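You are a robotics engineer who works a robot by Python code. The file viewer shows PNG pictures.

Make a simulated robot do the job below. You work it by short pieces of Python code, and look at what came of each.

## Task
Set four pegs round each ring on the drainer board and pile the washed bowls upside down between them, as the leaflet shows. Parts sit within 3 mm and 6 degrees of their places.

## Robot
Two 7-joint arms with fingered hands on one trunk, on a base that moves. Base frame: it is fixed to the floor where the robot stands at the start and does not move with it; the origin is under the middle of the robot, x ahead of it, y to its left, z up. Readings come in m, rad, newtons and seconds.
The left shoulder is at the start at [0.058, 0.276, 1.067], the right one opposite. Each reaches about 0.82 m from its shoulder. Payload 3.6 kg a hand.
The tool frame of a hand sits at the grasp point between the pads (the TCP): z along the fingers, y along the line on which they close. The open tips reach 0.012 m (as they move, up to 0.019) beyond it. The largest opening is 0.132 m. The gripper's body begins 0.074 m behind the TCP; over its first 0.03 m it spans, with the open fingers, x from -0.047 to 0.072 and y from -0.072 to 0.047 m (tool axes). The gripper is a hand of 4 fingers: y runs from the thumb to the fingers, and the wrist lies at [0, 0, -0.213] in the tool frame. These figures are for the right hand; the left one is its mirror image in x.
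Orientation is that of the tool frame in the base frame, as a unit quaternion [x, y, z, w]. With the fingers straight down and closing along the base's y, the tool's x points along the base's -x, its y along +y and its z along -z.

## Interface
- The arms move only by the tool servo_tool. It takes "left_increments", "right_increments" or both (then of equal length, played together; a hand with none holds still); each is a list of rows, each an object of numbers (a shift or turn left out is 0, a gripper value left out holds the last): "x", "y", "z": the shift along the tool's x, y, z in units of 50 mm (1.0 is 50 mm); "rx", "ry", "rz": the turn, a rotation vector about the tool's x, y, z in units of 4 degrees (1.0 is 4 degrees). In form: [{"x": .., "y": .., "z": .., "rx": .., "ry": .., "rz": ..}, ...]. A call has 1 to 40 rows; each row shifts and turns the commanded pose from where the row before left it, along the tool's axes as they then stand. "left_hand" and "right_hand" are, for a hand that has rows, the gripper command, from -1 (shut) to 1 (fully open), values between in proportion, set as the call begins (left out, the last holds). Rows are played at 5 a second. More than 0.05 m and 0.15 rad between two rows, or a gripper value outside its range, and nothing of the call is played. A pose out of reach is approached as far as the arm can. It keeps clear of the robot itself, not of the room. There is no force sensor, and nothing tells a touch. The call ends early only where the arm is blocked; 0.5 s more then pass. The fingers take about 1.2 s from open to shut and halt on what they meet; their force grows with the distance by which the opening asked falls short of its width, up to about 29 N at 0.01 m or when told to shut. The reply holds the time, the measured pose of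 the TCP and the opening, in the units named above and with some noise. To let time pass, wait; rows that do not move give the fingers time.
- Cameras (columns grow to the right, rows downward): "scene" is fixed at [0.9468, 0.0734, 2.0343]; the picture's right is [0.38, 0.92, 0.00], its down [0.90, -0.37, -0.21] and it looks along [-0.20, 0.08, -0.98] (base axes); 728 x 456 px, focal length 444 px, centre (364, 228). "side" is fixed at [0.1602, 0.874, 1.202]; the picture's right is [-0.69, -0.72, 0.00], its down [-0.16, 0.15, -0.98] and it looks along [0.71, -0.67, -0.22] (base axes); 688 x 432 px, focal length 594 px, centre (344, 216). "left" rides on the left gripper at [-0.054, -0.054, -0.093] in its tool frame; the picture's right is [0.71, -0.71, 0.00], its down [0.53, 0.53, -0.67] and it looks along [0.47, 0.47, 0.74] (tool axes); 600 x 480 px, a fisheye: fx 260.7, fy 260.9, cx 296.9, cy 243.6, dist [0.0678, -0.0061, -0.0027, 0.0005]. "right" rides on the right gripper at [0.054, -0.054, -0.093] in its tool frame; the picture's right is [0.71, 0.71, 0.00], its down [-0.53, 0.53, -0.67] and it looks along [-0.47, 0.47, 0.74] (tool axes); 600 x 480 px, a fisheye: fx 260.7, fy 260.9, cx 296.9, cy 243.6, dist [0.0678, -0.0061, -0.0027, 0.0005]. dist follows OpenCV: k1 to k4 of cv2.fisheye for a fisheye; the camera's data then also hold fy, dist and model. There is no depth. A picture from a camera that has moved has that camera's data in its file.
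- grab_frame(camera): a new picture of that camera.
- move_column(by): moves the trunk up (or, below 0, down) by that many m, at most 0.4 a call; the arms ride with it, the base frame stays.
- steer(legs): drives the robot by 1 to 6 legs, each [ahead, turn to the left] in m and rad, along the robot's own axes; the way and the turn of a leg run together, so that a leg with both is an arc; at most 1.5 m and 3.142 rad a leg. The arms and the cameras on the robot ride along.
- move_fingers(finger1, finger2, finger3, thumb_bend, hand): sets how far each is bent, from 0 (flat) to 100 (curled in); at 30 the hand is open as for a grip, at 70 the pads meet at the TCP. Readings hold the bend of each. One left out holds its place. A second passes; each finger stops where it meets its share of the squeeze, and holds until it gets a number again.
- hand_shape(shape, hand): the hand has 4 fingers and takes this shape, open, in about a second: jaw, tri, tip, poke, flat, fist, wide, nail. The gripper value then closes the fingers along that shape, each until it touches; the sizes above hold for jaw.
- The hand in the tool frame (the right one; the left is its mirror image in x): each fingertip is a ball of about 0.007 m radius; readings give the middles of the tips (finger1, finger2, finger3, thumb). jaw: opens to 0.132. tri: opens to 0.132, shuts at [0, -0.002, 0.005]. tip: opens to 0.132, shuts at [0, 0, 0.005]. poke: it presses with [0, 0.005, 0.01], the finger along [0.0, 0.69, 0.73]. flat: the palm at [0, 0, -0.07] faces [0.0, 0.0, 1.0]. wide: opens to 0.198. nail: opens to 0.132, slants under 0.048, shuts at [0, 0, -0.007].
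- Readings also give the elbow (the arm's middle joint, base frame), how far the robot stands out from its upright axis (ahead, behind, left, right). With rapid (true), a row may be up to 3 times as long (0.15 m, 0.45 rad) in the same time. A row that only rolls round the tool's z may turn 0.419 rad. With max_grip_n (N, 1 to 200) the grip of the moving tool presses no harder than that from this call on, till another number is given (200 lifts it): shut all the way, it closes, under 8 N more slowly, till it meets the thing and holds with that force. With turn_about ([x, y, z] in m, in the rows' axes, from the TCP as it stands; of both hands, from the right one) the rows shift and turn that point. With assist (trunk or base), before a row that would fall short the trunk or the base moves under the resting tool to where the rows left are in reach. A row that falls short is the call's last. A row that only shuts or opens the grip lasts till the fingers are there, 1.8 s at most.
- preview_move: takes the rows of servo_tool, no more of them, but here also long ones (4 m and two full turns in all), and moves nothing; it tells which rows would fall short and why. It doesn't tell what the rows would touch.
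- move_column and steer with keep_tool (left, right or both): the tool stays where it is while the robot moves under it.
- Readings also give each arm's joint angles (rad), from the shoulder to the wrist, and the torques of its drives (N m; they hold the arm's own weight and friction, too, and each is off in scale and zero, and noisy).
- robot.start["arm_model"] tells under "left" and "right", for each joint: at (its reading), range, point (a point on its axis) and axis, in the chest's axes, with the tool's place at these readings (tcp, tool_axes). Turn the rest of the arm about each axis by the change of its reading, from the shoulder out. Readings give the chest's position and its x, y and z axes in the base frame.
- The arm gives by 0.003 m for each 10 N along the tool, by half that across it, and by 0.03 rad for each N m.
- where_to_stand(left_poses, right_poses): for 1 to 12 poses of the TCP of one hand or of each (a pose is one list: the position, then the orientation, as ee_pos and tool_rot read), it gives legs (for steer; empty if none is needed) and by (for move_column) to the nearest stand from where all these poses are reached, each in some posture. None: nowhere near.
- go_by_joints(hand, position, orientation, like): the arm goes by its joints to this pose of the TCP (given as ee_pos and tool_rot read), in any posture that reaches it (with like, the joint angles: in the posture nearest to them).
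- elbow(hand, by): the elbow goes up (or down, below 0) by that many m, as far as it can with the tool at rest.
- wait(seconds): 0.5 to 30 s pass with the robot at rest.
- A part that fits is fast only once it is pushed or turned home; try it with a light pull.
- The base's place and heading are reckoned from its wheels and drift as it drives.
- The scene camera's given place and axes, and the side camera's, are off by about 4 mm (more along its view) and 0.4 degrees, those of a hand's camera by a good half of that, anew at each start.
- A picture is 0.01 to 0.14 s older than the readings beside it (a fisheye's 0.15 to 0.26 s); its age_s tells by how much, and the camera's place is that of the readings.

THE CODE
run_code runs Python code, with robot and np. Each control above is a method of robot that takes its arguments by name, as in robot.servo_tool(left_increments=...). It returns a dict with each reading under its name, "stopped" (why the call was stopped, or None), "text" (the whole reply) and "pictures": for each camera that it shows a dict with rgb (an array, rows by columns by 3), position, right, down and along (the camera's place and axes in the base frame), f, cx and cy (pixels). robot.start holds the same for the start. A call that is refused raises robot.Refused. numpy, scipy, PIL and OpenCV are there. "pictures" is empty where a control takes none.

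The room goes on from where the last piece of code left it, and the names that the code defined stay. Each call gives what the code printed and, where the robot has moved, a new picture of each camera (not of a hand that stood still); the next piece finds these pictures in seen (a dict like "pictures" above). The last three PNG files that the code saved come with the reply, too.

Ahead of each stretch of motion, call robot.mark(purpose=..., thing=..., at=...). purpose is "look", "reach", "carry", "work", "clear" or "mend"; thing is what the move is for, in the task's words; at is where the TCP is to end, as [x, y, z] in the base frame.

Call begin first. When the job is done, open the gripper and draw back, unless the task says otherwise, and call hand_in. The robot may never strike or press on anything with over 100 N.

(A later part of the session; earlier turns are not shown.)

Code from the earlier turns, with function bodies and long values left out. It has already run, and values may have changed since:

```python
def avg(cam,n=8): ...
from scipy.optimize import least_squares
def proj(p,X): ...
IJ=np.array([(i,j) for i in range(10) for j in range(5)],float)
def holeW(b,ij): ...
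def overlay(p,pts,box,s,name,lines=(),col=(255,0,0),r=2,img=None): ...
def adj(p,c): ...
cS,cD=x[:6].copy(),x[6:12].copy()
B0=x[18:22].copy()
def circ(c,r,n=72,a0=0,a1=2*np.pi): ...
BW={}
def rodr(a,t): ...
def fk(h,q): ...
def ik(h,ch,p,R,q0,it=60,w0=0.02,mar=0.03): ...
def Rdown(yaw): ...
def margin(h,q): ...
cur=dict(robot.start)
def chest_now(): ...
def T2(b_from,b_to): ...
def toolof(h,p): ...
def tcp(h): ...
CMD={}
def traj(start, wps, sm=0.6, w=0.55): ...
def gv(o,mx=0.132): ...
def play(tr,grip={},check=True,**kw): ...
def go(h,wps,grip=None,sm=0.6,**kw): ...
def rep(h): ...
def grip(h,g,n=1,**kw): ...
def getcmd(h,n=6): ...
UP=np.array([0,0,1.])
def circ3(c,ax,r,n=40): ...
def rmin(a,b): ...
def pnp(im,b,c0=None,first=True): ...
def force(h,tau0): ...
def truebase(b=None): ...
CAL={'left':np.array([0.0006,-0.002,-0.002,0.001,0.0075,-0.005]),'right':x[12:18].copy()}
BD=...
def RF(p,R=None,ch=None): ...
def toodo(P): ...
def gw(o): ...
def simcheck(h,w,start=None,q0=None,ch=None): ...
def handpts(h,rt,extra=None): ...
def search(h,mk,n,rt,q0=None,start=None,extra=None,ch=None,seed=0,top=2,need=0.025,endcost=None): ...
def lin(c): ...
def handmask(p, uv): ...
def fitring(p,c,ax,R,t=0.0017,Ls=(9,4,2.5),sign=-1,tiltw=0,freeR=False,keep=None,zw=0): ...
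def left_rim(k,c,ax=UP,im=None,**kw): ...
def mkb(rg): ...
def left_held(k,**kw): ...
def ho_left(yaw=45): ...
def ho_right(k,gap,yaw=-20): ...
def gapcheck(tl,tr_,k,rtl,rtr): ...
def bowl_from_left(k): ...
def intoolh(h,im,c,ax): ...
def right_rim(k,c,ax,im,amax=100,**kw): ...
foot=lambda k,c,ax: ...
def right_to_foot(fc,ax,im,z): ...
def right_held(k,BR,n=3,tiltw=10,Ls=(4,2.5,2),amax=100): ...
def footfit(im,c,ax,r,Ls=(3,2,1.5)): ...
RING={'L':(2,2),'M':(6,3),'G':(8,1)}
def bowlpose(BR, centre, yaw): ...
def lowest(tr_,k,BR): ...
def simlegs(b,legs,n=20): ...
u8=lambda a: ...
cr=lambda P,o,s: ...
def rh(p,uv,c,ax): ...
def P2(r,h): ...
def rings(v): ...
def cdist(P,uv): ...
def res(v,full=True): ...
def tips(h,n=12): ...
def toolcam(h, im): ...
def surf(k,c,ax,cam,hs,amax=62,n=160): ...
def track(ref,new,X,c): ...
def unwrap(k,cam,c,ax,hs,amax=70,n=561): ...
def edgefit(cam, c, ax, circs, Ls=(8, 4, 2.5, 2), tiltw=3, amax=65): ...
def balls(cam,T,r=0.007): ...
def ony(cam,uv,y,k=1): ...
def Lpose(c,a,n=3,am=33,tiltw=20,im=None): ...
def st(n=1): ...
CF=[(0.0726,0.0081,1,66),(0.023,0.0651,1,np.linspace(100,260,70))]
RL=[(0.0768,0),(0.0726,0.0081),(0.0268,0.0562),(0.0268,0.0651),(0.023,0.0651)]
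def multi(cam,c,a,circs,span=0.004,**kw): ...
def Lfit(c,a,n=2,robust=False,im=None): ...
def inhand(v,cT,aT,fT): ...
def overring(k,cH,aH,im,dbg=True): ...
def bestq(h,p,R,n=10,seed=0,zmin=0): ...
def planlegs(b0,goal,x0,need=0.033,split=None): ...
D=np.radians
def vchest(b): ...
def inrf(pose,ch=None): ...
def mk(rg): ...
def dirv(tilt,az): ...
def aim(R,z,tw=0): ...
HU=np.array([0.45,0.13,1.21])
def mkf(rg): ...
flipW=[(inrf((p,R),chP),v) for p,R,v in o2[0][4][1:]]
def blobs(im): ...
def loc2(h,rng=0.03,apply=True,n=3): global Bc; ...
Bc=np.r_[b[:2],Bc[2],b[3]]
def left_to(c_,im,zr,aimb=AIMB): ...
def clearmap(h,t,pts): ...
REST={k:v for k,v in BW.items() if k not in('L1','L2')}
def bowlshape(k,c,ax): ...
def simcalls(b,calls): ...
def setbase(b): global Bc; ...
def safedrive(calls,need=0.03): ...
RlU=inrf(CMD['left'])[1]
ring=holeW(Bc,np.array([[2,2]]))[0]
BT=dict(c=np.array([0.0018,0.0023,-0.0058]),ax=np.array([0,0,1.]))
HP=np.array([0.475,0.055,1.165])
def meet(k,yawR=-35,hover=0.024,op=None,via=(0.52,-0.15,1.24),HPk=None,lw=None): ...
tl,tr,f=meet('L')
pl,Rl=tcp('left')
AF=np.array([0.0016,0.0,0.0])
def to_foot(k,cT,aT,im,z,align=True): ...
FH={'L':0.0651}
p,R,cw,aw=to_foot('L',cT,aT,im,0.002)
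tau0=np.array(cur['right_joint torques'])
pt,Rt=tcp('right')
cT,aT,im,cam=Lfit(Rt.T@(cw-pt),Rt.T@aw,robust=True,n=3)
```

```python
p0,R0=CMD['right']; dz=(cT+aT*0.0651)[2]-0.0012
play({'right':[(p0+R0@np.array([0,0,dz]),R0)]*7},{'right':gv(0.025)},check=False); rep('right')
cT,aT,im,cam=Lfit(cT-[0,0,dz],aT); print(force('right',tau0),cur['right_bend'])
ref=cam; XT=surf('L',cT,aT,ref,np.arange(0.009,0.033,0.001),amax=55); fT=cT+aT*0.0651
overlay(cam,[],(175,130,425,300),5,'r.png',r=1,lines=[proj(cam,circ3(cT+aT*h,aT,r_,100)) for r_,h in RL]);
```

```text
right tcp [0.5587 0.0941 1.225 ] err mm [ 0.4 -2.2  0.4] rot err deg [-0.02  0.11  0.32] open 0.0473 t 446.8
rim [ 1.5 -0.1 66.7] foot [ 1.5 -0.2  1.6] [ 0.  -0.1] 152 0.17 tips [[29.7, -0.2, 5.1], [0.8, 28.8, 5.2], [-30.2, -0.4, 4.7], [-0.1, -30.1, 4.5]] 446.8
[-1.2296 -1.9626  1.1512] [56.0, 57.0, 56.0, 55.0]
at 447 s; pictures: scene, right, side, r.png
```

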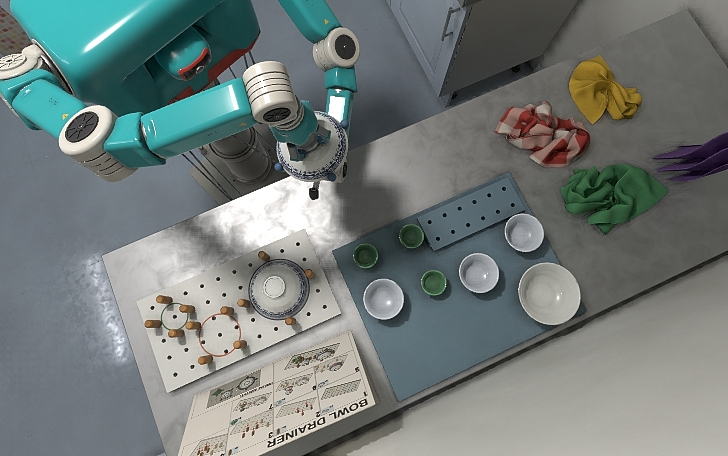

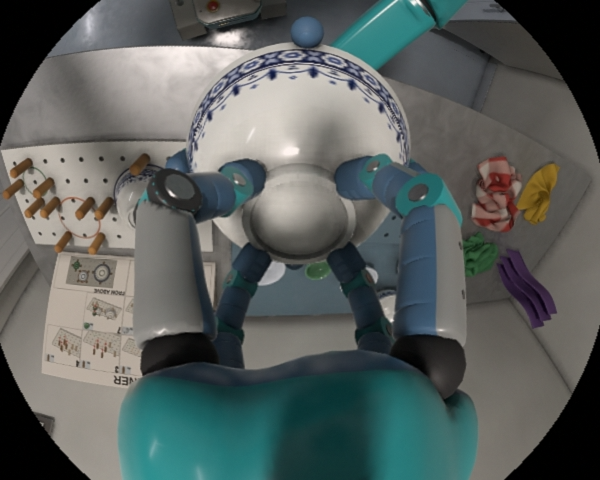

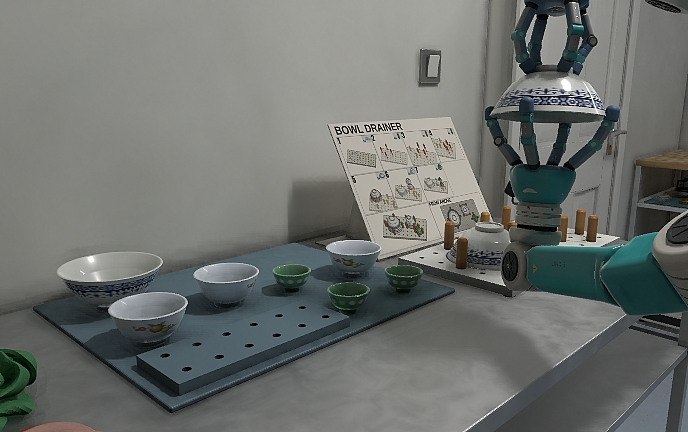

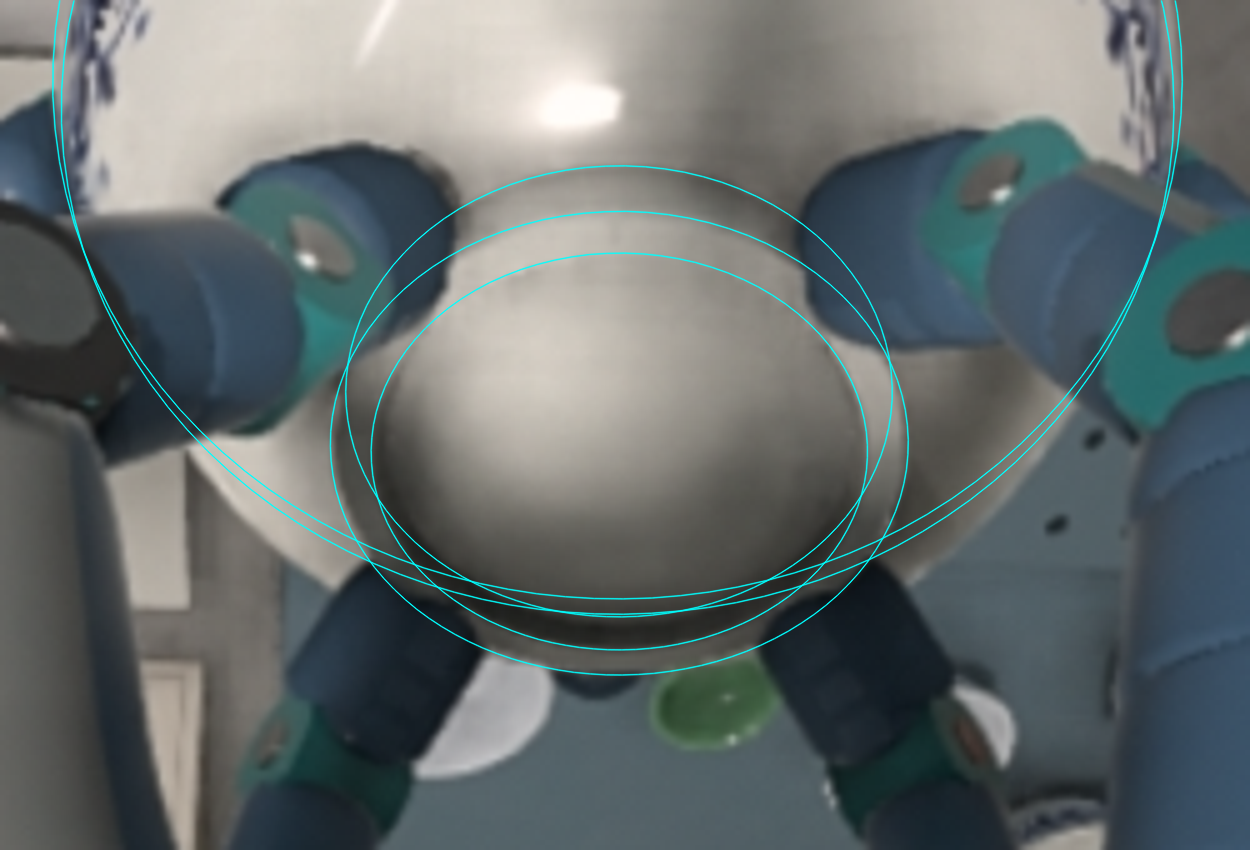

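```python
robot.mark(purpose='clear',thing='second large bowl, left hand lets go',at=[float(x) for x in CMD['left'][0]])
grip('left',gw(0.172),n=4); im,v=st(); print(force('right',tau0))
pl,Rl=CMD['left']
go('left',[(pl-Rl[:,2]*0.006,None,0.008)],check=False); im,v=st()
```

```text
left tcp [0.5533 0.1044 1.1646] err mm [-1.5  0.6 -0.4] rot err deg [-0.15  0.09  0.18] open 0.1722 t 448.5
shift [-0.01  0.1   0.34] turn [ 0.08 -0.13  0.19] 0.13 tips [[29.7, -0.2, 5.1], [0.8, 28.8, 5.2], [-30.2, -0.4, 4.7], [-0.1, -30.1, 4.5]] 448.5 0.54
[ 0.585  -0.9876 -8.5074]
left tcp [0.5516 0.1055 1.1576] err mm [-3.   0.8 -1.5] rot err deg [-0.04 -0.01  0.18] open 0.1722 t 450.0
shift [0.01 0.09 0.31] turn [ 0.08 -0.15  0.19] 0.13 tips [[29.7, -0.2, 5.1], [0.8, 28.8, 5.2], [-30.2, -0.4, 4.7], [-0.1, -30.1, 4.5]] 450.0 0.44
at 450 s; pictures: scene, left, side
```

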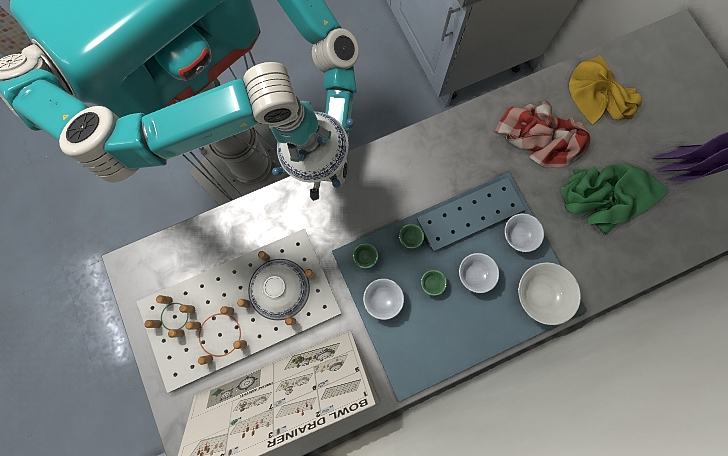

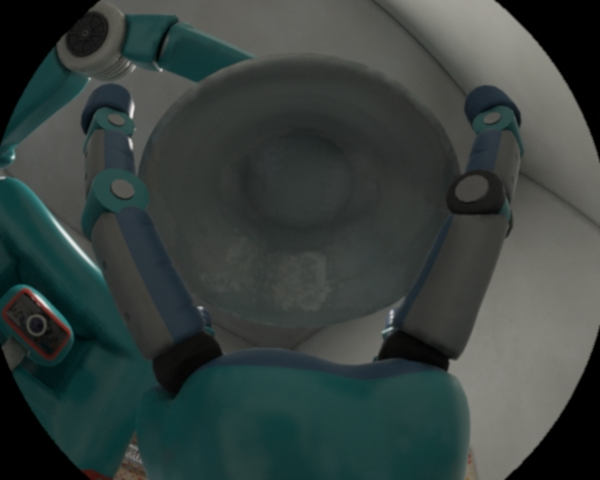

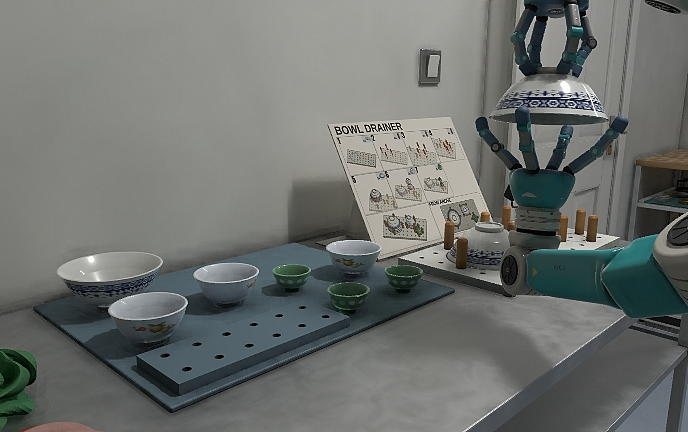

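```python
def carry(k,cH,aH,zr,yaw=-45,via=(0.555,-0.15,1.235),run=True):
    BR=dict(c=cH,ax=-aH); ring=holeW(Bc,np.array([RING[k]]))[0]; p0,R0=CMD['right']
    pb,Rb=bowlpose(BR,np.r_[ring[:2],zr+0.06],yaw); pc,_=bowlpose(BR,np.r_[ring[:2],zr],yaw); corr=np.array([0.0008,0.0008,0])
    w=[(p0-R0[:,2]*0.028,R0,0.05),(RF(via)[0],Rb,0.13),(pb+corr,Rb,0.13),(pc+corr,Rb,0.07)]
    simcheck('right',w); t=traj(CMD['right'],w,0.8)
    A=CMD['left'][0]+handpts('left',BD[k]['R']+0.017)@CMD['left'][1].T; bs=bowlshape(k,cH,aH)
    print('gap to left',np.round([np.linalg.norm(A[:,None]-(p+bs@R.T)[None],axis=2).min() for p,R in t[:20]],3)); clearmap('right',t[:-3],np.r_[bs,handpts('right',0.035)])
    if run:
        robot.mark(purpose='carry',thing={'L':'large bowl to the blue ring','M':'medium bowl to the red ring','G':'green bowl to the green ring'}[k],at=[float(x) for x in pc])
        go('right',w,sm=0.8)
cH,aH=inhand(v,cT,aT,fT); carry('L',cH,aH,0.944,run=False)
```

```text
right margin 0.21 step 0.04 err 0.000 [ 1.53  0.66 -1.47  0.96  1.74 -1.44  0.16] elbow min z 1.26
gap to left [0.025 0.024 0.023 0.025 0.031 0.024 0.026 0.028 0.03  0.029 0.031 0.045 0.062 0.077 0.092 0.11  0.115 0.122 0.134 0.147]
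{'pileL': 0.027, 'pegs': 0.033}
at 450 s; pictures: none, as the robot has not moved
```

```python
carry('L',cH,aH,0.944)
im,v=st(); cH,aH=inhand(v,cT,aT,fT); d,aw,q=overring('L',cH,aH,im); ring=holeW(Bc,np.array([[2,2]]))[0]
overlay(q,proj(q,holeW(Bc,IJ)),(0,0,600,380),2.2,'r.png',r=2,lines=[proj(q,circ(ring+d,0.0768))]);
```

```text
right margin 0.21 step 0.04 err 0.000 [ 1.53  0.66 -1.47  0.96  1.74 -1.44  0.16] elbow min z 1.26
gap to left [0.025 0.024 0.023 0.025 0.031 0.024 0.026 0.028 0.03  0.029 0.031 0.045 0.062 0.077 0.092 0.11  0.115 0.122 0.134 0.147]
{'pileL': 0.027, 'pegs': 0.033}
right tcp [ 0.7623 -0.1179  1.0132] err mm [-0.1 -2.2  2.2] rot err deg [ 0.13 -0.09 -0.18] open 0.0473 t 456.6
shift [0.   0.04 0.38] turn [-0.29 -0.    0.37] 0.2 tips [[29.7, -0.2, 5.1], [0.8, 28.8, 5.2], [-30.2, -0.4, 4.7], [-0.1, -30.1, 4.5]] 456.6 0.49
holes 14 0.08 bowl-ring mm [ 2.  -8.1 73.5] tilt [-0.1 -0.3] by arm alone [ 1.  -0.9 78.7]
at 457 s; pictures: scene, right, side, r.png
```

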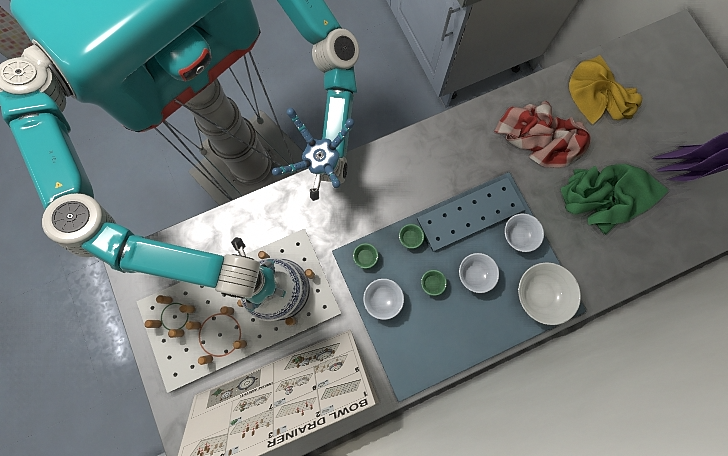

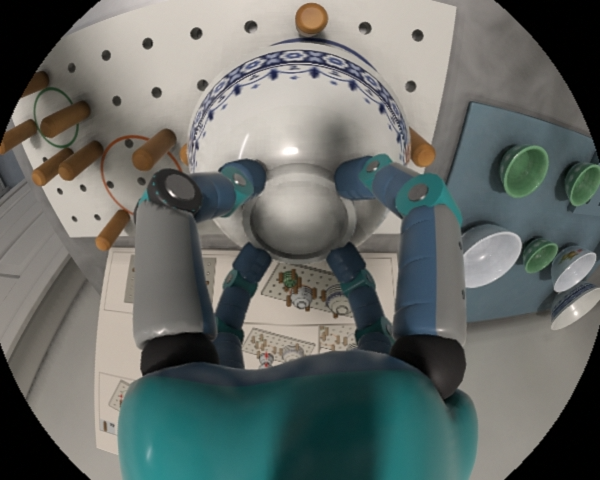

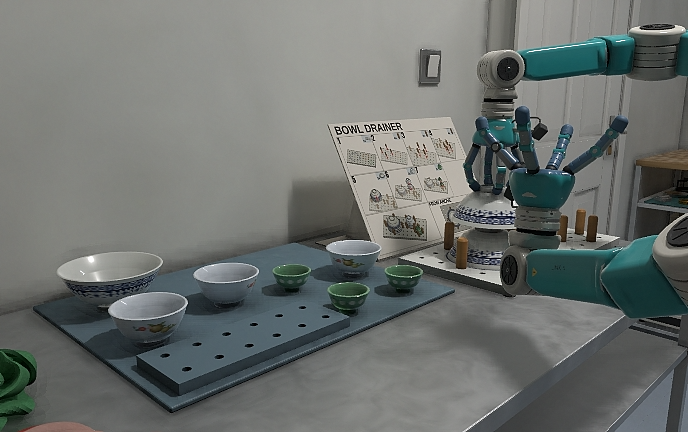

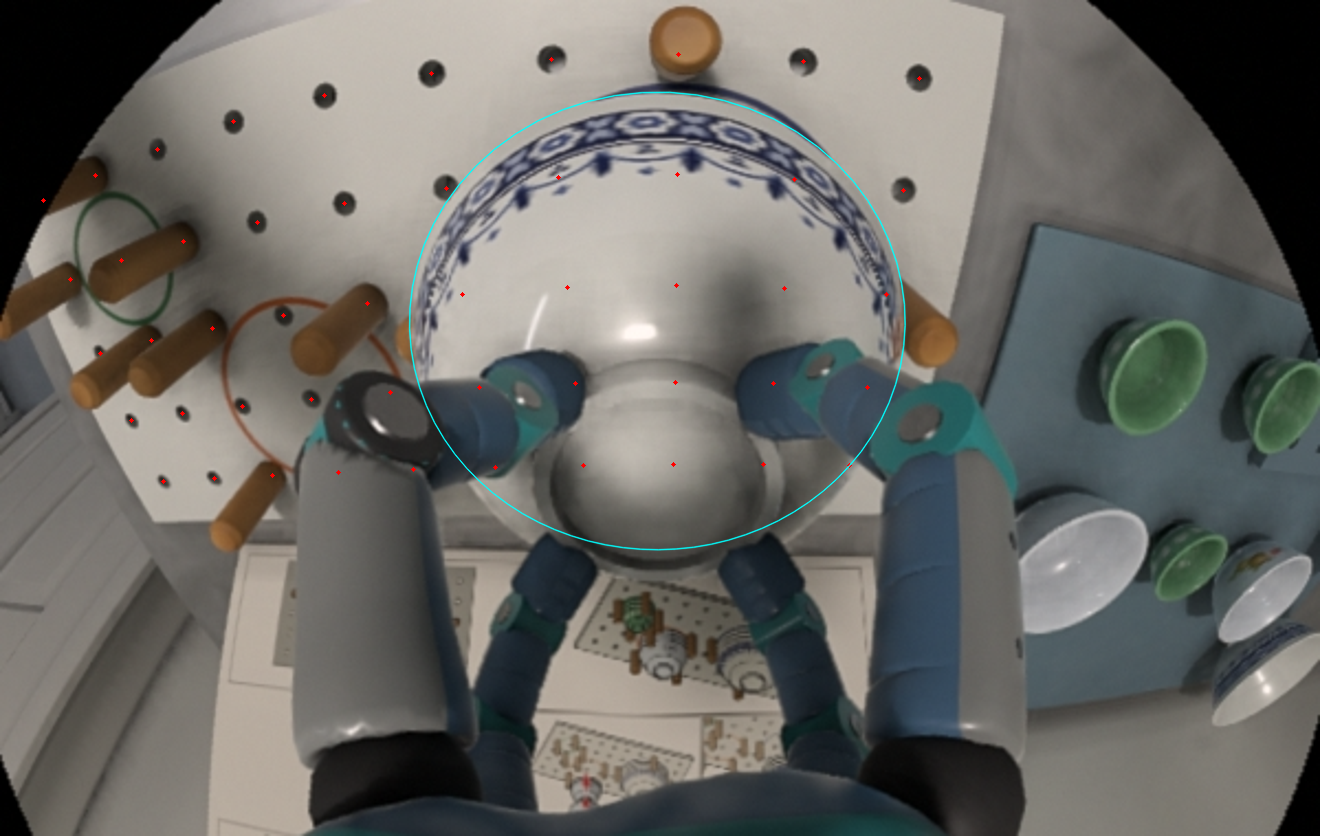

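```python
def step(k,d,z,v_=0.03,first=None,meas=None):
    # move so that the rim's middle comes over the ring at height z above the board
    p0,R0=CMD['right']; mv=np.r_[-d[:2],z-d[2]]
    w=[(p0+mv,None,v_)] if first is None else [(p0+np.r_[mv[:2],-first],None,0.02),(p0+mv,None,v_)]
    go('right',w,check=False)
    return meas()
def measL():
    global cH,aH,im,v,q
    im,v=st(); cH,aH=inhand(v,cT,aT,fT); d,aw,q=overring('L',cH,aH,im); return d
d=step('L',d,0.063,0.02,meas=measL)
if np.hypot(*d[:2])<0.003:
    d=step('L',d,0.024,0.04,first=0.003,meas=measL); tau0=np.array(cur['right_joint torques'])
```

```text
right tcp [ 0.7597 -0.1083  1.0021] err mm [-0.6 -0.7  1.5] rot err deg [ 0.08 -0.12 -0.12] open 0.0473 t 458.5
shift [0.   0.01 0.4 ] turn [-0.31 -0.02  0.4 ] 0.21 tips [[29.7, -0.2, 5.1], [0.8, 28.8, 5.2], [-30.2, -0.4, 4.7], [-0.1, -30.1, 4.5]] 458.5 0.39
holes 14 0.08 bowl-ring mm [-0.7  0.5 64.5] tilt [-0.1 -0.3] by arm alone [-1.6  8.7 67.5]
right tcp [ 0.7609 -0.1098  0.9598] err mm [-0.2 -1.7 -0.3] rot err deg [ 0.12 -0.11 -0.04] open 0.0473 t 460.8
shift [-0.01 -0.12  0.31] turn [-0.5  -0.02  0.4 ] 0.31 tips [[29.7, -0.2, 5.1], [0.8, 28.8, 5.2], [-30.2, -0.4, 4.7], [-0.1, -30.1, 4.5]] 460.8 0.42
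holes 15 0.16 bowl-ring mm [ 0.9 -0.3 22.6] tilt [-0.4 -0.5] by arm alone [-0.3  7.3 25.3]
at 461 s; pictures: scene, right, side
```

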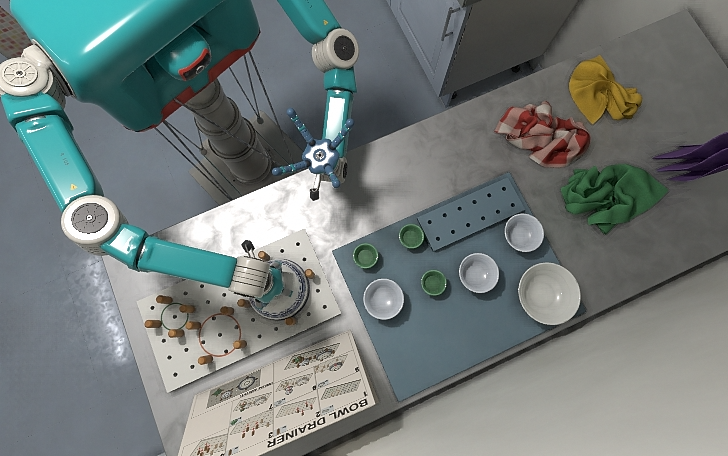

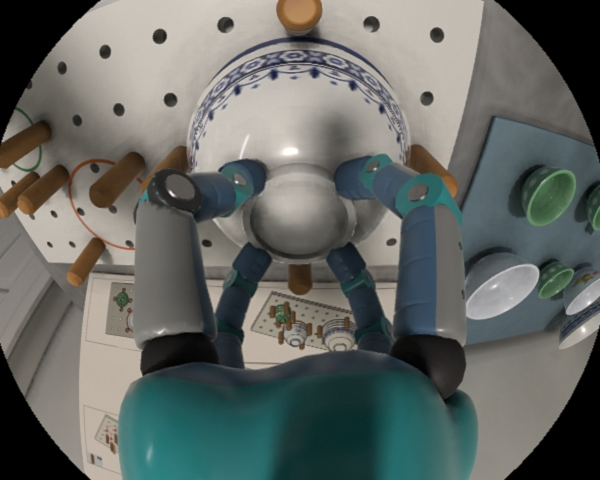

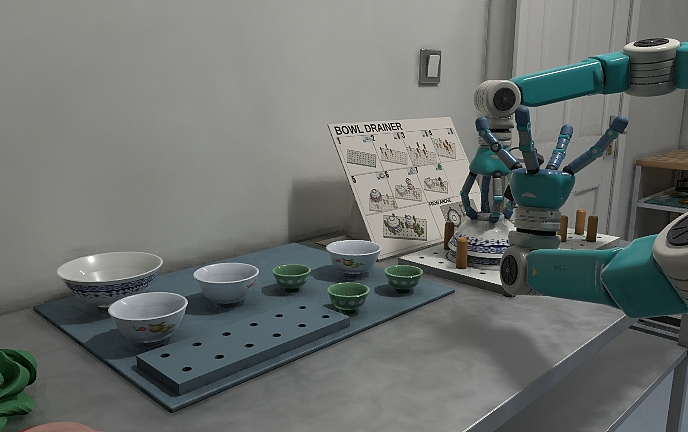

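```python
d=step('L',d-[-0.0003,0.0001,0],0.0125,0.012,meas=measL); print(force('right',tau0))
```

```text
right tcp [ 0.7592 -0.109   0.9526] err mm [-0.7 -1.3  2.7] rot err deg [ 0.02 -0.05 -0.07] open 0.0475 t 462.9
shift [ 0.02 -0.09  0.1 ] turn [-0.17 -0.16  0.44] 0.31 tips [[29.7, -0.2, 5.1], [0.8, 28.8, 5.2], [-30.2, -0.4, 4.7], [-0.1, -30.1, 4.5]] 462.9 0.59
holes 14 0.11 bowl-ring mm [-0.8 -0.4 15.6] tilt [-0.3 -0.2] by arm alone [-2.2  7.6 18.3]
[-1.1521 -0.9097  7.1779]
at 463 s; pictures: scene, right, side
```

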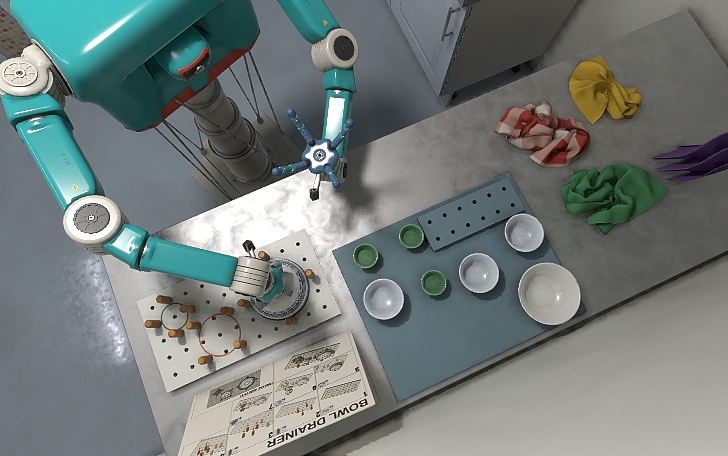

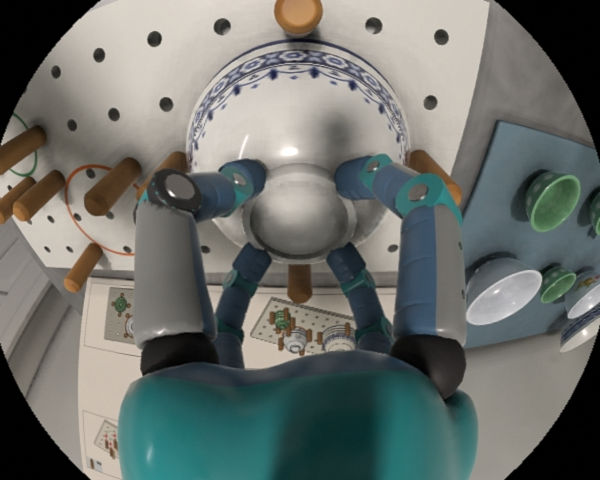

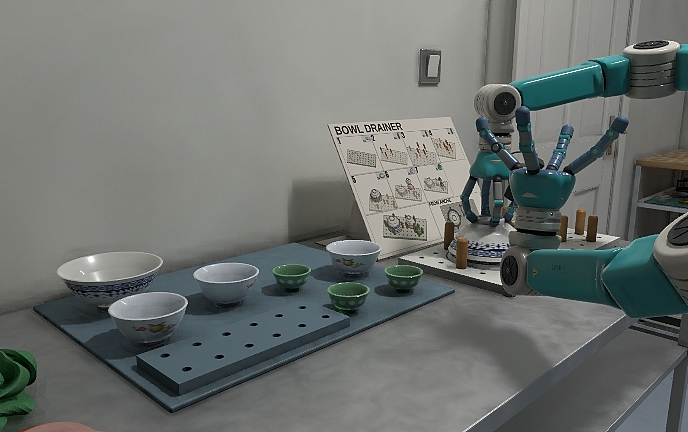

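```python
def release(k,op,up=0.065,lw=None,lg=None,rw=None):
    p0,R0=CMD['right']; robot.mark(purpose='clear',thing={'L':'large bowl on the blue ring','M':'medium bowl on the red ring','G':'green bowl on the green ring'}[k],at=[float(x) for x in p0+[0,0,up]])
    tr={'right':[(p0,R0),(p0+[0,0,0.001],R0),(p0+[0,0,0.002],R0)]+traj((p0+[0,0,0.002],R0),[(p0+[0,0,up],None,0.08)]+(rw or []))}; g={'right':gv(op)}
    if lw: tr['left']=traj(CMD['left'],lw)
    if lg is not None: g['left']=lg
    play(tr,g); rep('right')
def checkL(z):
    im=avg('right',3); a=adj(im,CAL['right']); q,n,e=pnp(a,Bc); ring=holeW(Bc,np.array([[2,2]]))[0]
    c_,a_,n_,m_,e_=multi(q,ring+[0,0,z],UP.astype(float),CF,span=0.002,Ls=(3,2),tiltw=10); print('placed',((c_-ring)*1e3).round(1),'tilt',np.degrees(a_[:2]).round(1),n_,round(m_,2),'holes',n,round(e,2)); return q
lw=[(*RF(HU,inrf(CMD['left'])[1]),0.08)]; simcheck('left',lw)
release('L',0.068,up=0.07,lw=lw,lg=gw(0.186)); q=checkL(0.0155); im,b=loc2('right')
REST['pileL'][2]=0.95
L=planlegs(truebase(),np.array([0.209,0.42,D(-90)]),[[-0.02,D(-62)],[0,D(-61)],[-0.28,D(8)],[-0.25,D(3)]],split=[[0],[1],[2,3]],need=0.036)
```

```text
left margin 0.29 step 0.09 err 0.000 [ 0.84  0.54 -1.09  1.44  0.89  1.57 -0.76] elbow min z 1.05
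right tcp [ 0.7594 -0.1101  1.0202] err mm [-0.5 -2.5  0.3] rot err deg [ 0.2  -0.06 -0.11] open 0.0683 t 465.8
placed [-1.  -0.4 15.6] tilt [ 0.1 -0. ] 158 0.13 holes 17 0.11
right holes 21 0.35 [ 0.6677 -0.0189  0.8702  0.0081] was [ 0.6705 -0.0254  0.8674 -0.0018] base [ 0.1369 -0.1127  0.377 ]
base [ 0.1369 -0.1127] 21.6 clearance 0.048
[[np.float64(-0.039), np.float64(-62.3)]] -> [ 0.124 -0.079] -40.7 min clear 0.037
[[np.float64(0.017), np.float64(-61.4)]] -> [ 0.165 -0.102] -102.1 min clear 0.036
[[np.float64(-0.281), np.float64(8.1)], [np.float64(-0.245), np.float64(4.0)]] -> [0.209 0.42 ] -90.0 min clear 0.039
at 466 s; pictures: scene, right, left, side
```

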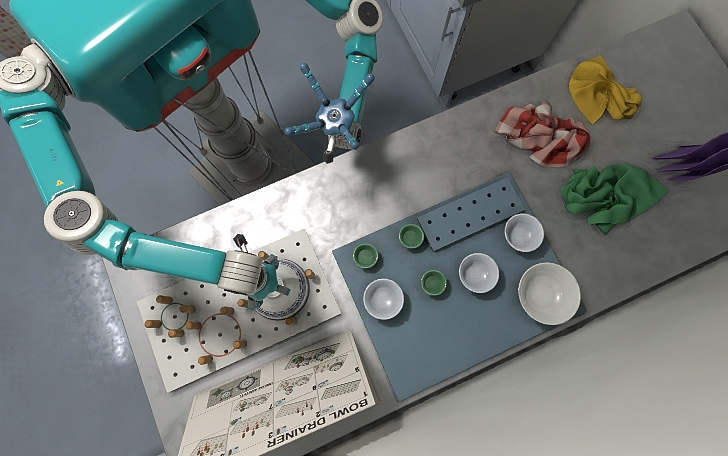

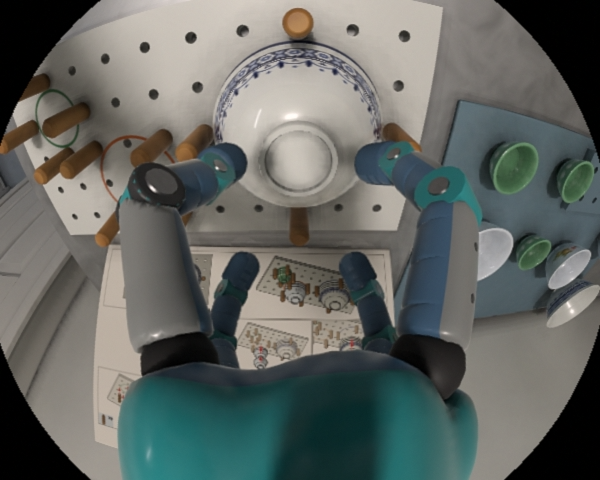

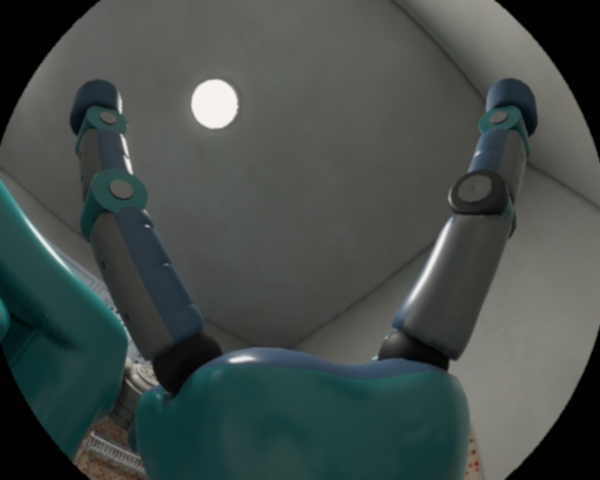

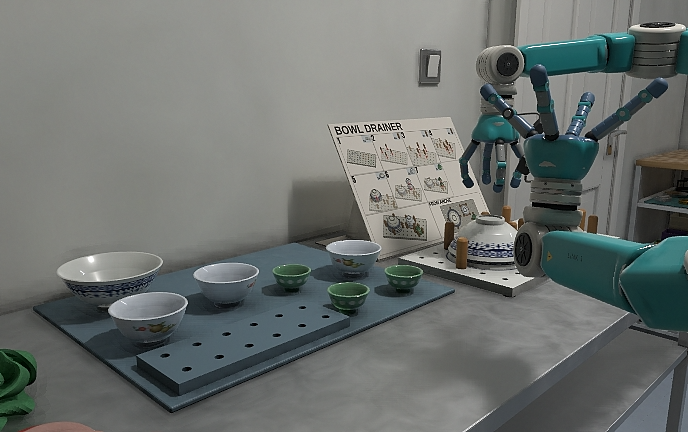

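```python
robot.mark(purpose='reach',thing='third large bowl',at=[float(x) for x in toodo(BW['L3'][:3])])
safedrive([L[:1]]); setbase(truebase()+[0,0,0.012])
L=planlegs(truebase(),np.array([0.209,0.42,D(-90)]),[[0,D(-61)],[-0.28,D(8)],[-0.25,D(3)]],split=[[0],[1,2]],need=0.036)
safedrive([L[:1]]); setbase(truebase()+[0,0,0.008])
L=planlegs(truebase(),np.array([0.207,0.42,D(-90)]),[[-0.28,D(9)],[-0.25,D(2)]],split=[[0,1]],need=0.036)
safedrive([L])
```

```text
expected [ 0.1239 -0.0791 -0.7107] min clearance 0.037 odometry [ 0.1373 -0.0706 -0.748 ]
[[np.float64(-0.005), np.float64(-59.8)]] -> [ 0.172 -0.074] -102.0 min clear 0.024
[[np.float64(-0.261), np.float64(8.8)], [np.float64(-0.236), np.float64(3.2)]] -> [0.209 0.42 ] -90.0 min clear 0.039
expected [ 0.1715 -0.074  -1.7804] min clearance 0.024 odometry [ 0.1845 -0.0739 -1.7964]
[[np.float64(-0.226), np.float64(12.3)], [np.float64(-0.269), np.float64(0.2)]] -> [0.207 0.42 ] -90.0 min clear 0.032
expected [ 0.207   0.42   -1.5708] min clearance 0.032 odometry [ 0.2119  0.4065 -1.5747]
at 477 s; pictures: scene, right, left, side
```

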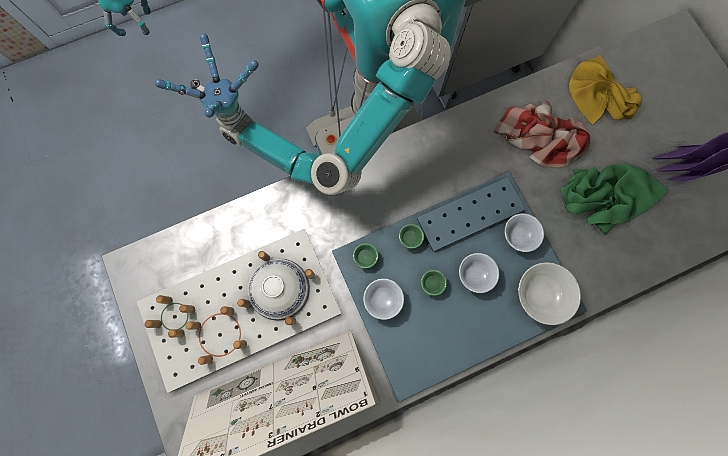

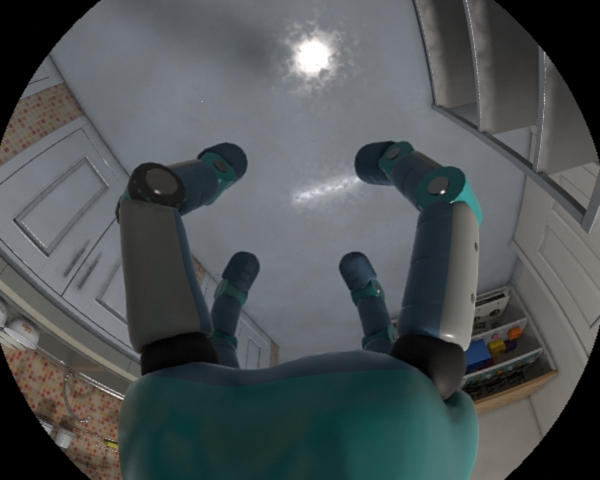

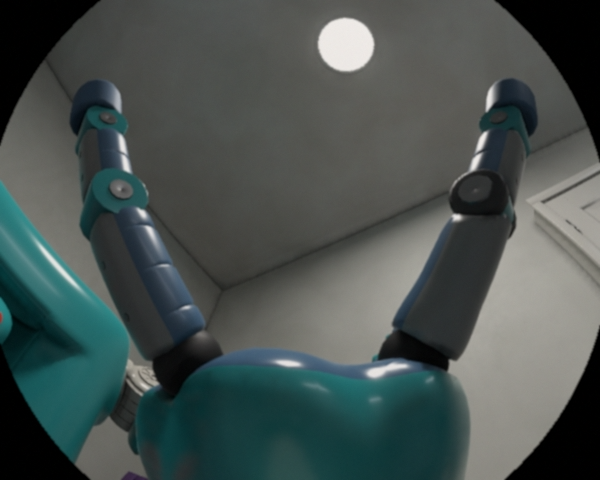

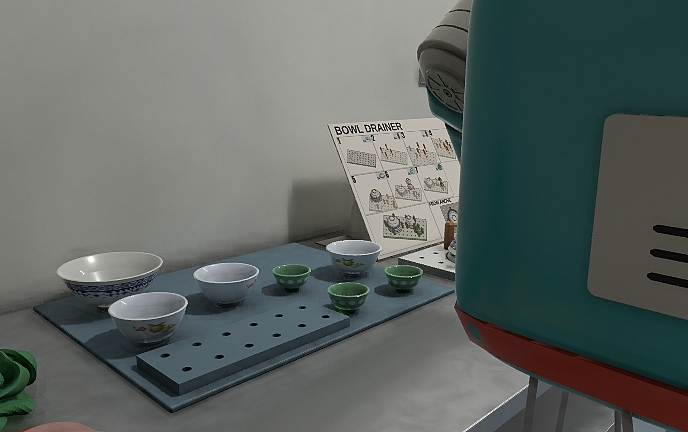

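```python
S_=avg('scene',6); Sm=adj(S_,cS)
def btn(b,v): return np.r_[b[:2]+rodr([0,0,1],b[2])[:2,:2]@v[:2],v[2]]
ob=[(np.array([0.2035,0.3293,-1.5556]),(313.3,146.8)),(np.array([0.1358,-0.0693,-0.9082]),(228.3,187.7)),(np.array([0.172,-0.116,-1.775]),(211.5,170.3))]
s=least_squares(lambda v:np.concatenate([proj(Sm,btn(b,v))[0]-u for b,u in ob]),[0.17,0.02,0.25]); VB=s.x; print(VB,s.fun.round(1))
pt,Rt=tcp('left'); Tm=T2(Bc,B0); TP=Tm(pt+np.array(cur['left_fingertips'])@Rt.T*1.02)
overlay(Sm,np.r_[proj(Sm,TP),proj(Sm,btn(truebase(),VB))],(140,20,360,170),6,'s.png',r=3);
```

```text
[ 0.1681 -0.0426  0.2606] [-0.3 -0.5  1.3  0.8 -0.2 -1. ]
at 477 s; pictures: s.png
```

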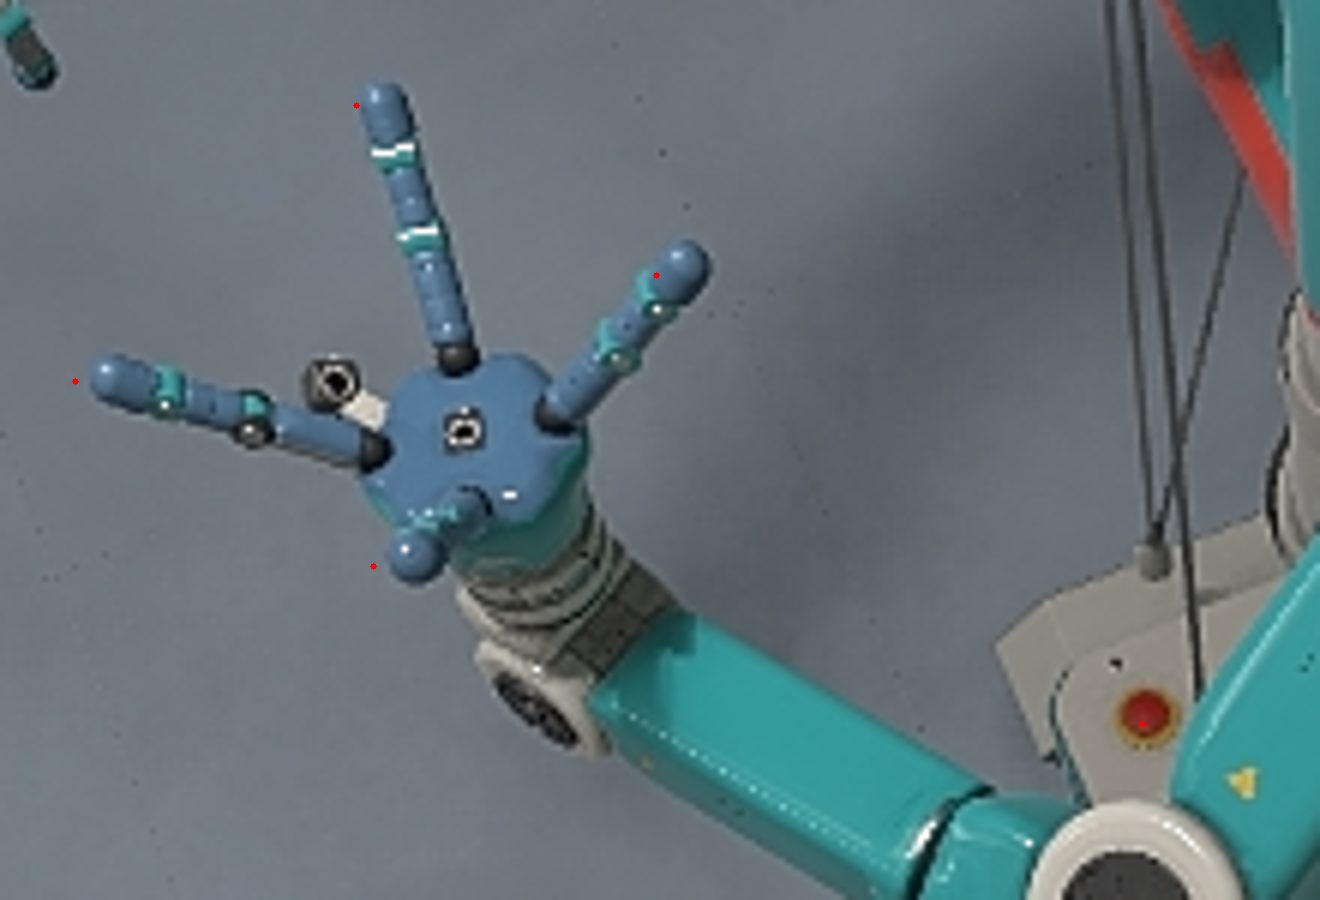

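```python
setbase(truebase()+[-0.003,0.011,0.014]); CMD['left']=getcmd('left'); print(truebase())
REST={k:v for k,v in REST.items()}
tL3=toodo(BW['L3'][:3]); dy=np.degrees(Bc[3]-B0[3]); Rg_=Rdown(D(30+dy))
fw=[(*RF(p,R),0.25) for (p,R),v in flipW]
w=[fw[2],fw[1],(fw[0][0],fw[0][1],0.25),(tL3+[-0.012,-0.03,0.07],Rg_,0.25),(tL3+[0,0,0.028],None,0.1)]
S1=simcheck('left',w+[(tL3+[0,0,-0.009],None,0.1)]); t=traj(CMD['left'],w); print(len(t),np.round([margin('left',q[:7]).min() for q in S1],2))
clearmap('left',t,handpts('left',0.1))
gp=(tL3+[0,0,-0.008],Rg_); w2=[(gp[0]+[0,0,0.085],Rg_,0.1)]+fw
S2=simcheck('left',w2,start=gp,q0=S1[-1,:7]); print(np.round([margin('left',q[:7]).min() for q in S2],2))
R3=dict(REST); REST.pop('L3'); clearmap('left',traj(gp,w2)[5:],np.r_[handpts('left',0.085),bowlshape('L',BT['c'],BT['ax'])])
```

```text
[ 0.2089  0.4175 -1.5607]
left margin 0.00 step 0.24 err 0.000 [ 0.22  1.66 -2.54  0.8   0.89  1.11 -1.6 ] elbow min z 1.06
40 [0.45 0.47 0.49 0.5  0.5  0.48 0.46 0.47 0.52 0.57 0.63 0.69 0.76 0.84 0.92 0.99 0.98 0.88 0.79 0.69 0.61 0.53 0.45 0.38 0.31 0.25 0.22 0.2  0.21 0.22 0.25
 0.29 0.35 0.4  0.2  0.01 0.   0.   0.01 0.02 0.02]
{'M2': 0.046, 'M3': 0.058, 'L3': 0.037, 'pileL': 0.038, 'pegs': 0.056}
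left margin 0.00 step 0.29 err 0.000 [ 0.86  0.56 -1.13  1.45  0.93  1.59 -0.78] elbow min z 1.06
[0.02 0.01 0.   0.   0.   0.05 0.25 0.36 0.3  0.25 0.22 0.2  0.19 0.2  0.23 0.28 0.34 0.41 0.48 0.56 0.64 0.72 0.81 0.91 1.01 0.96 0.88 0.81 0.73 0.67 0.6
 0.54 0.49 0.45 0.44 0.46 0.47 0.47 0.46 0.44 0.42 0.42]
{'M2': 0.048, 'pileL': 0.038}
at 477 s; pictures: scene, side
```

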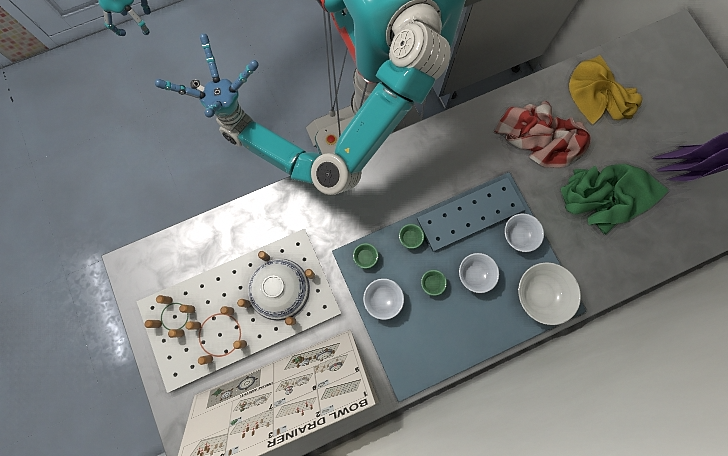

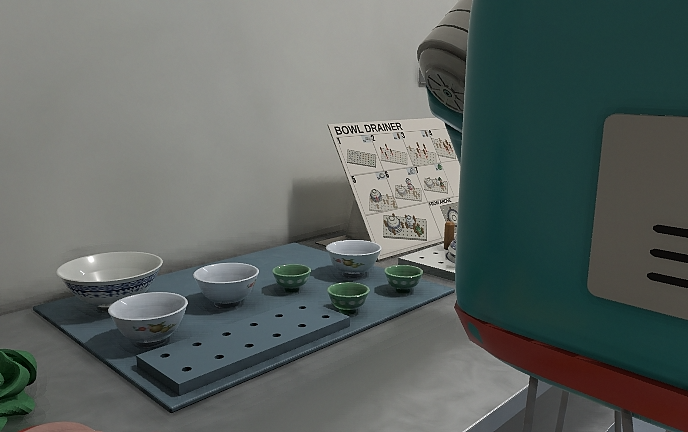

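```python
def armclear(h,S,ch=None):
    cp,cR=ch or chest_now(); pts=[]
    for q in S:
        P=fk(h,q[:7])[2]@cR.T+cp
        for s_ in np.linspace(0,1,6):
            c=P[3]*(1-s_)+P[5]*s_; pts+= [c+0.058*np.array(d) for d in[(0,0,-1),(.7,0,-.7),(-.7,0,-.7),(0,.7,-.7),(0,-.7,-.7),(1,0,0),(0,1,0),(0,-1,0)]]
    clearmap(h,[(np.zeros(3),np.eye(3))],np.array(pts))
REST=R3
def mk3(rg):
    p1=np.array([rg.uniform(0.25,0.42),rg.uniform(0.5,0.68),rg.uniform(1.0,1.1)]); R1=aim(Rdown(D(rg.uniform(70,110))),dirv(rg.uniform(0,30),rg.uniform(-90,60)))
    p2=flipW[1][0][0]+rg.uniform(-0.05,0.03,3)*[1,1,0.3]; R2=aim(flipW[1][0][1],dirv(rg.uniform(70,100),rg.uniform(-85,-35)))
    return [(*RF(flipW[2][0][0]+[0,0,0.015],flipW[2][0][1]),0.25),(*RF(p2,R2),0.25),(*RF(p1,R1),0.25),(tL3+[-0.012,-0.03,0.07],Rg_,0.25),(tL3+[0,0,0.028],None,0.1),(tL3+[0,0,-0.009],None,0.1)]
o3=search('left',mk3,40,0.1,need=0.02,top=4)
armclear('left',o3[0][5]); clearmap('left',traj(CMD['left'],o3[0][4][:-1]),handpts('left',0.1))
```

```text
[0.97 0.   0.19 0.06] [[0.51, -0.08, 1.18], [0.63, -0.17, 1.09], [0.87, 0.06, 1.02], [1.05, 0.44, 0.99], [1.06, 0.47, 0.95], [1.06, 0.47, 0.91]] [ 2.3   2.55 -2.57  0.55 -1.45  1.3  -1.  ] elbow z 1.06
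[0.99 0.   0.19 0.06] [[0.51, -0.08, 1.18], [0.63, -0.14, 1.09], [0.8, -0.02, 1.05], [1.05, 0.44, 0.99], [1.06, 0.47, 0.95], [1.06, 0.47, 0.91]] [ 2.3   2.55 -2.57  0.55 -1.45  1.3  -1.  ] elbow z 1.06
[1.06 0.   0.23 0.06] [[0.51, -0.08, 1.18], [0.64, -0.15, 1.08], [0.86, 0.12, 1.0], [1.05, 0.44, 0.99], [1.06, 0.47, 0.95], [1.06, 0.47, 0.91]] [ 2.3   2.55 -2.57  0.55 -1.45  1.3  -1.  ] elbow z 1.06
[1.11 0.   0.21 0.06] [[0.51, -0.08, 1.18], [0.65, -0.15, 1.08], [0.78, 0.02, 1.06], [1.05, 0.44, 0.99], [1.06, 0.47, 0.95], [1.06, 0.47, 0.91]] [ 2.3   2.55 -2.57  0.55 -1.45  1.3  -1.  ] elbow z 1.06
{'pileL': 0.046}
{'M2': 0.046, 'M3': 0.058, 'L3': 0.037, 'pileL': 0.038}
at 477 s; pictures: none, as the robot has not moved
```

```python
def manifold(h,p,R,q0,n=40,stp=0.08):
    ch=chest_now(); out=[]
    for sg in(1,-1):
        q=np.array(q0); prev=None
        for i in range(n):
            t,Rt,P,A=fk(h,q); J=np.r_[np.cross(A,t-P).T,0.2*A.T]; nv=np.linalg.svd(J)[2][-1]
            nv=nv*(sg*np.sign(nv[0]) if prev is None else np.sign(nv@prev)); prev=nv
            q,e,P=ik(h,ch,p,R,q+nv*stp*2,mar=0.0)
            if e>1e-3 or margin(h,q).min()<1e-3: break
            out.append((sg*(i+1),q,inrf((P[3],np.eye(3)))[0]))
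    out.sort(key=lambda o:o[0]); return out
for i,q,el in manifold('left',tL3+[0,0,-0.008],Rg_,S1[-1,:7])[::2]: print(i,q.round(2),round(margin('left',q).min(),2),el.round(2))
```

```text
-18 [-1.13  1.61 -0.34  0.79 -0.18  0.97 -1.17] 0.02 [-0.07  0.58  1.26]
-16 [-1.04  1.66 -0.57  0.8   0.01  0.96 -1.25] 0.11 [-0.05  0.59  1.27]
-14 [-0.92  1.7  -0.81  0.81  0.16  0.97 -1.31] 0.23 [-0.04  0.59  1.27]
-12 [-0.77  1.73 -1.05  0.82  0.28  0.98 -1.36] 0.38 [-0.03  0.59  1.26]
-10 [-0.6   1.74 -1.3   0.82  0.38  0.99 -1.41] 0.55 [-0.02  0.59  1.26]
-8 [-0.42  1.75 -1.55  0.82  0.47  1.   -1.45] 0.73 [-0.02  0.59  1.26]
-6 [-0.24  1.74 -1.8   0.82  0.55  1.02 -1.49] 0.77 [-0.01  0.59  1.25]
-4 [-0.07  1.73 -2.05  0.82  0.64  1.04 -1.52] 0.52 [-0.    0.59  1.25]
-2 [ 0.09  1.71 -2.3   0.81  0.75  1.07 -1.56] 0.27 [0.01 0.6  1.24]
1 [ 0.23  1.66 -2.56  0.8   0.89  1.12 -1.61] 0.0 [0.02 0.6  1.24]
3 [ 0.23  1.66 -2.56  0.8   0.89  1.12 -1.61] 0.0 [0.02 0.6  1.24]
5 [ 0.23  1.66 -2.56  0.8   0.89  1.12 -1.61] 0.0 [0.02 0.6  1.24]
7 [ 0.23  1.66 -2.56  0.8   0.89  1.12 -1.61] 0.0 [0.02 0.6  1.24]
9 [ 0.23  1.66 -2.56  0.8   0.89  1.12 -1.61] 0.0 [0.02 0.6  1.24]
11 [ 0.23  1.66 -2.56  0.8   0.89  1.12 -1.61] 0.0 [0.02 0.6  1.24]
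13 [ 0.23  1.66 -2.56  0.8   0.89  1.12 -1.61] 0.0 [0.02 0.6  1.24]
15 [ 0.23  1.66 -2.56  0.8   0.89  1.12 -1.61] 0.0 [0.02 0.6  1.24]
17 [ 0.23  1.66 -2.56  0.8   0.89  1.12 -1.61] 0.0 [0.02 0.6  1.24]
19 [ 0.23  1.66 -2.56  0.8   0.89  1.12 -1.61] 0.0 [0.02 0.6  1.24]
21 [ 0.23  1.66 -2.56  0.8   0.89  1.12 -1.61] 0.0 [0.02 0.6  1.24]
23 [ 0.23  1.66 -2.56  0.8   0.89  1.12 -1.61] 0.0 [0.02 0.6  1.24]
25 [ 0.23  1.66 -2.56  0.8   0.89  1.12 -1.61] 0.0 [0.02 0.6  1.24]
27 [ 0.23  1.66 -2.56  0.8   0.89  1.12 -1.61] 0.0 [0.02 0.6  1.24]
29 [ 0.23  1.66 -2.56  0.8   0.89  1.12 -1.61] 0.0 [0.02 0.6  1.24]
31 [ 0.23  1.66 -2.56  0.8   0.89  1.12 -1.61] 0.0 [0.02 0.6  1.24]
33 [ 0.23  1.66 -2.56  0.8   0.89  1.12 -1.61] 0.0 [0.02 0.6  1.24]
35 [ 0.23  1.66 -2.56  0.8   0.89  1.12 -1.61] 0.0 [0.02 0.6  1.24]
37 [ 0.23  1.66 -2.56  0.8   0.89  1.12 -1.61] 0.0 [0.02 0.6  1.24]
39 [ 0.23  1.66 -2.56  0.8   0.89  1.12 -1.61] 0.0 [0.02 0.6  1.24]
at 477 s; pictures: none, as the robot has not moved
```

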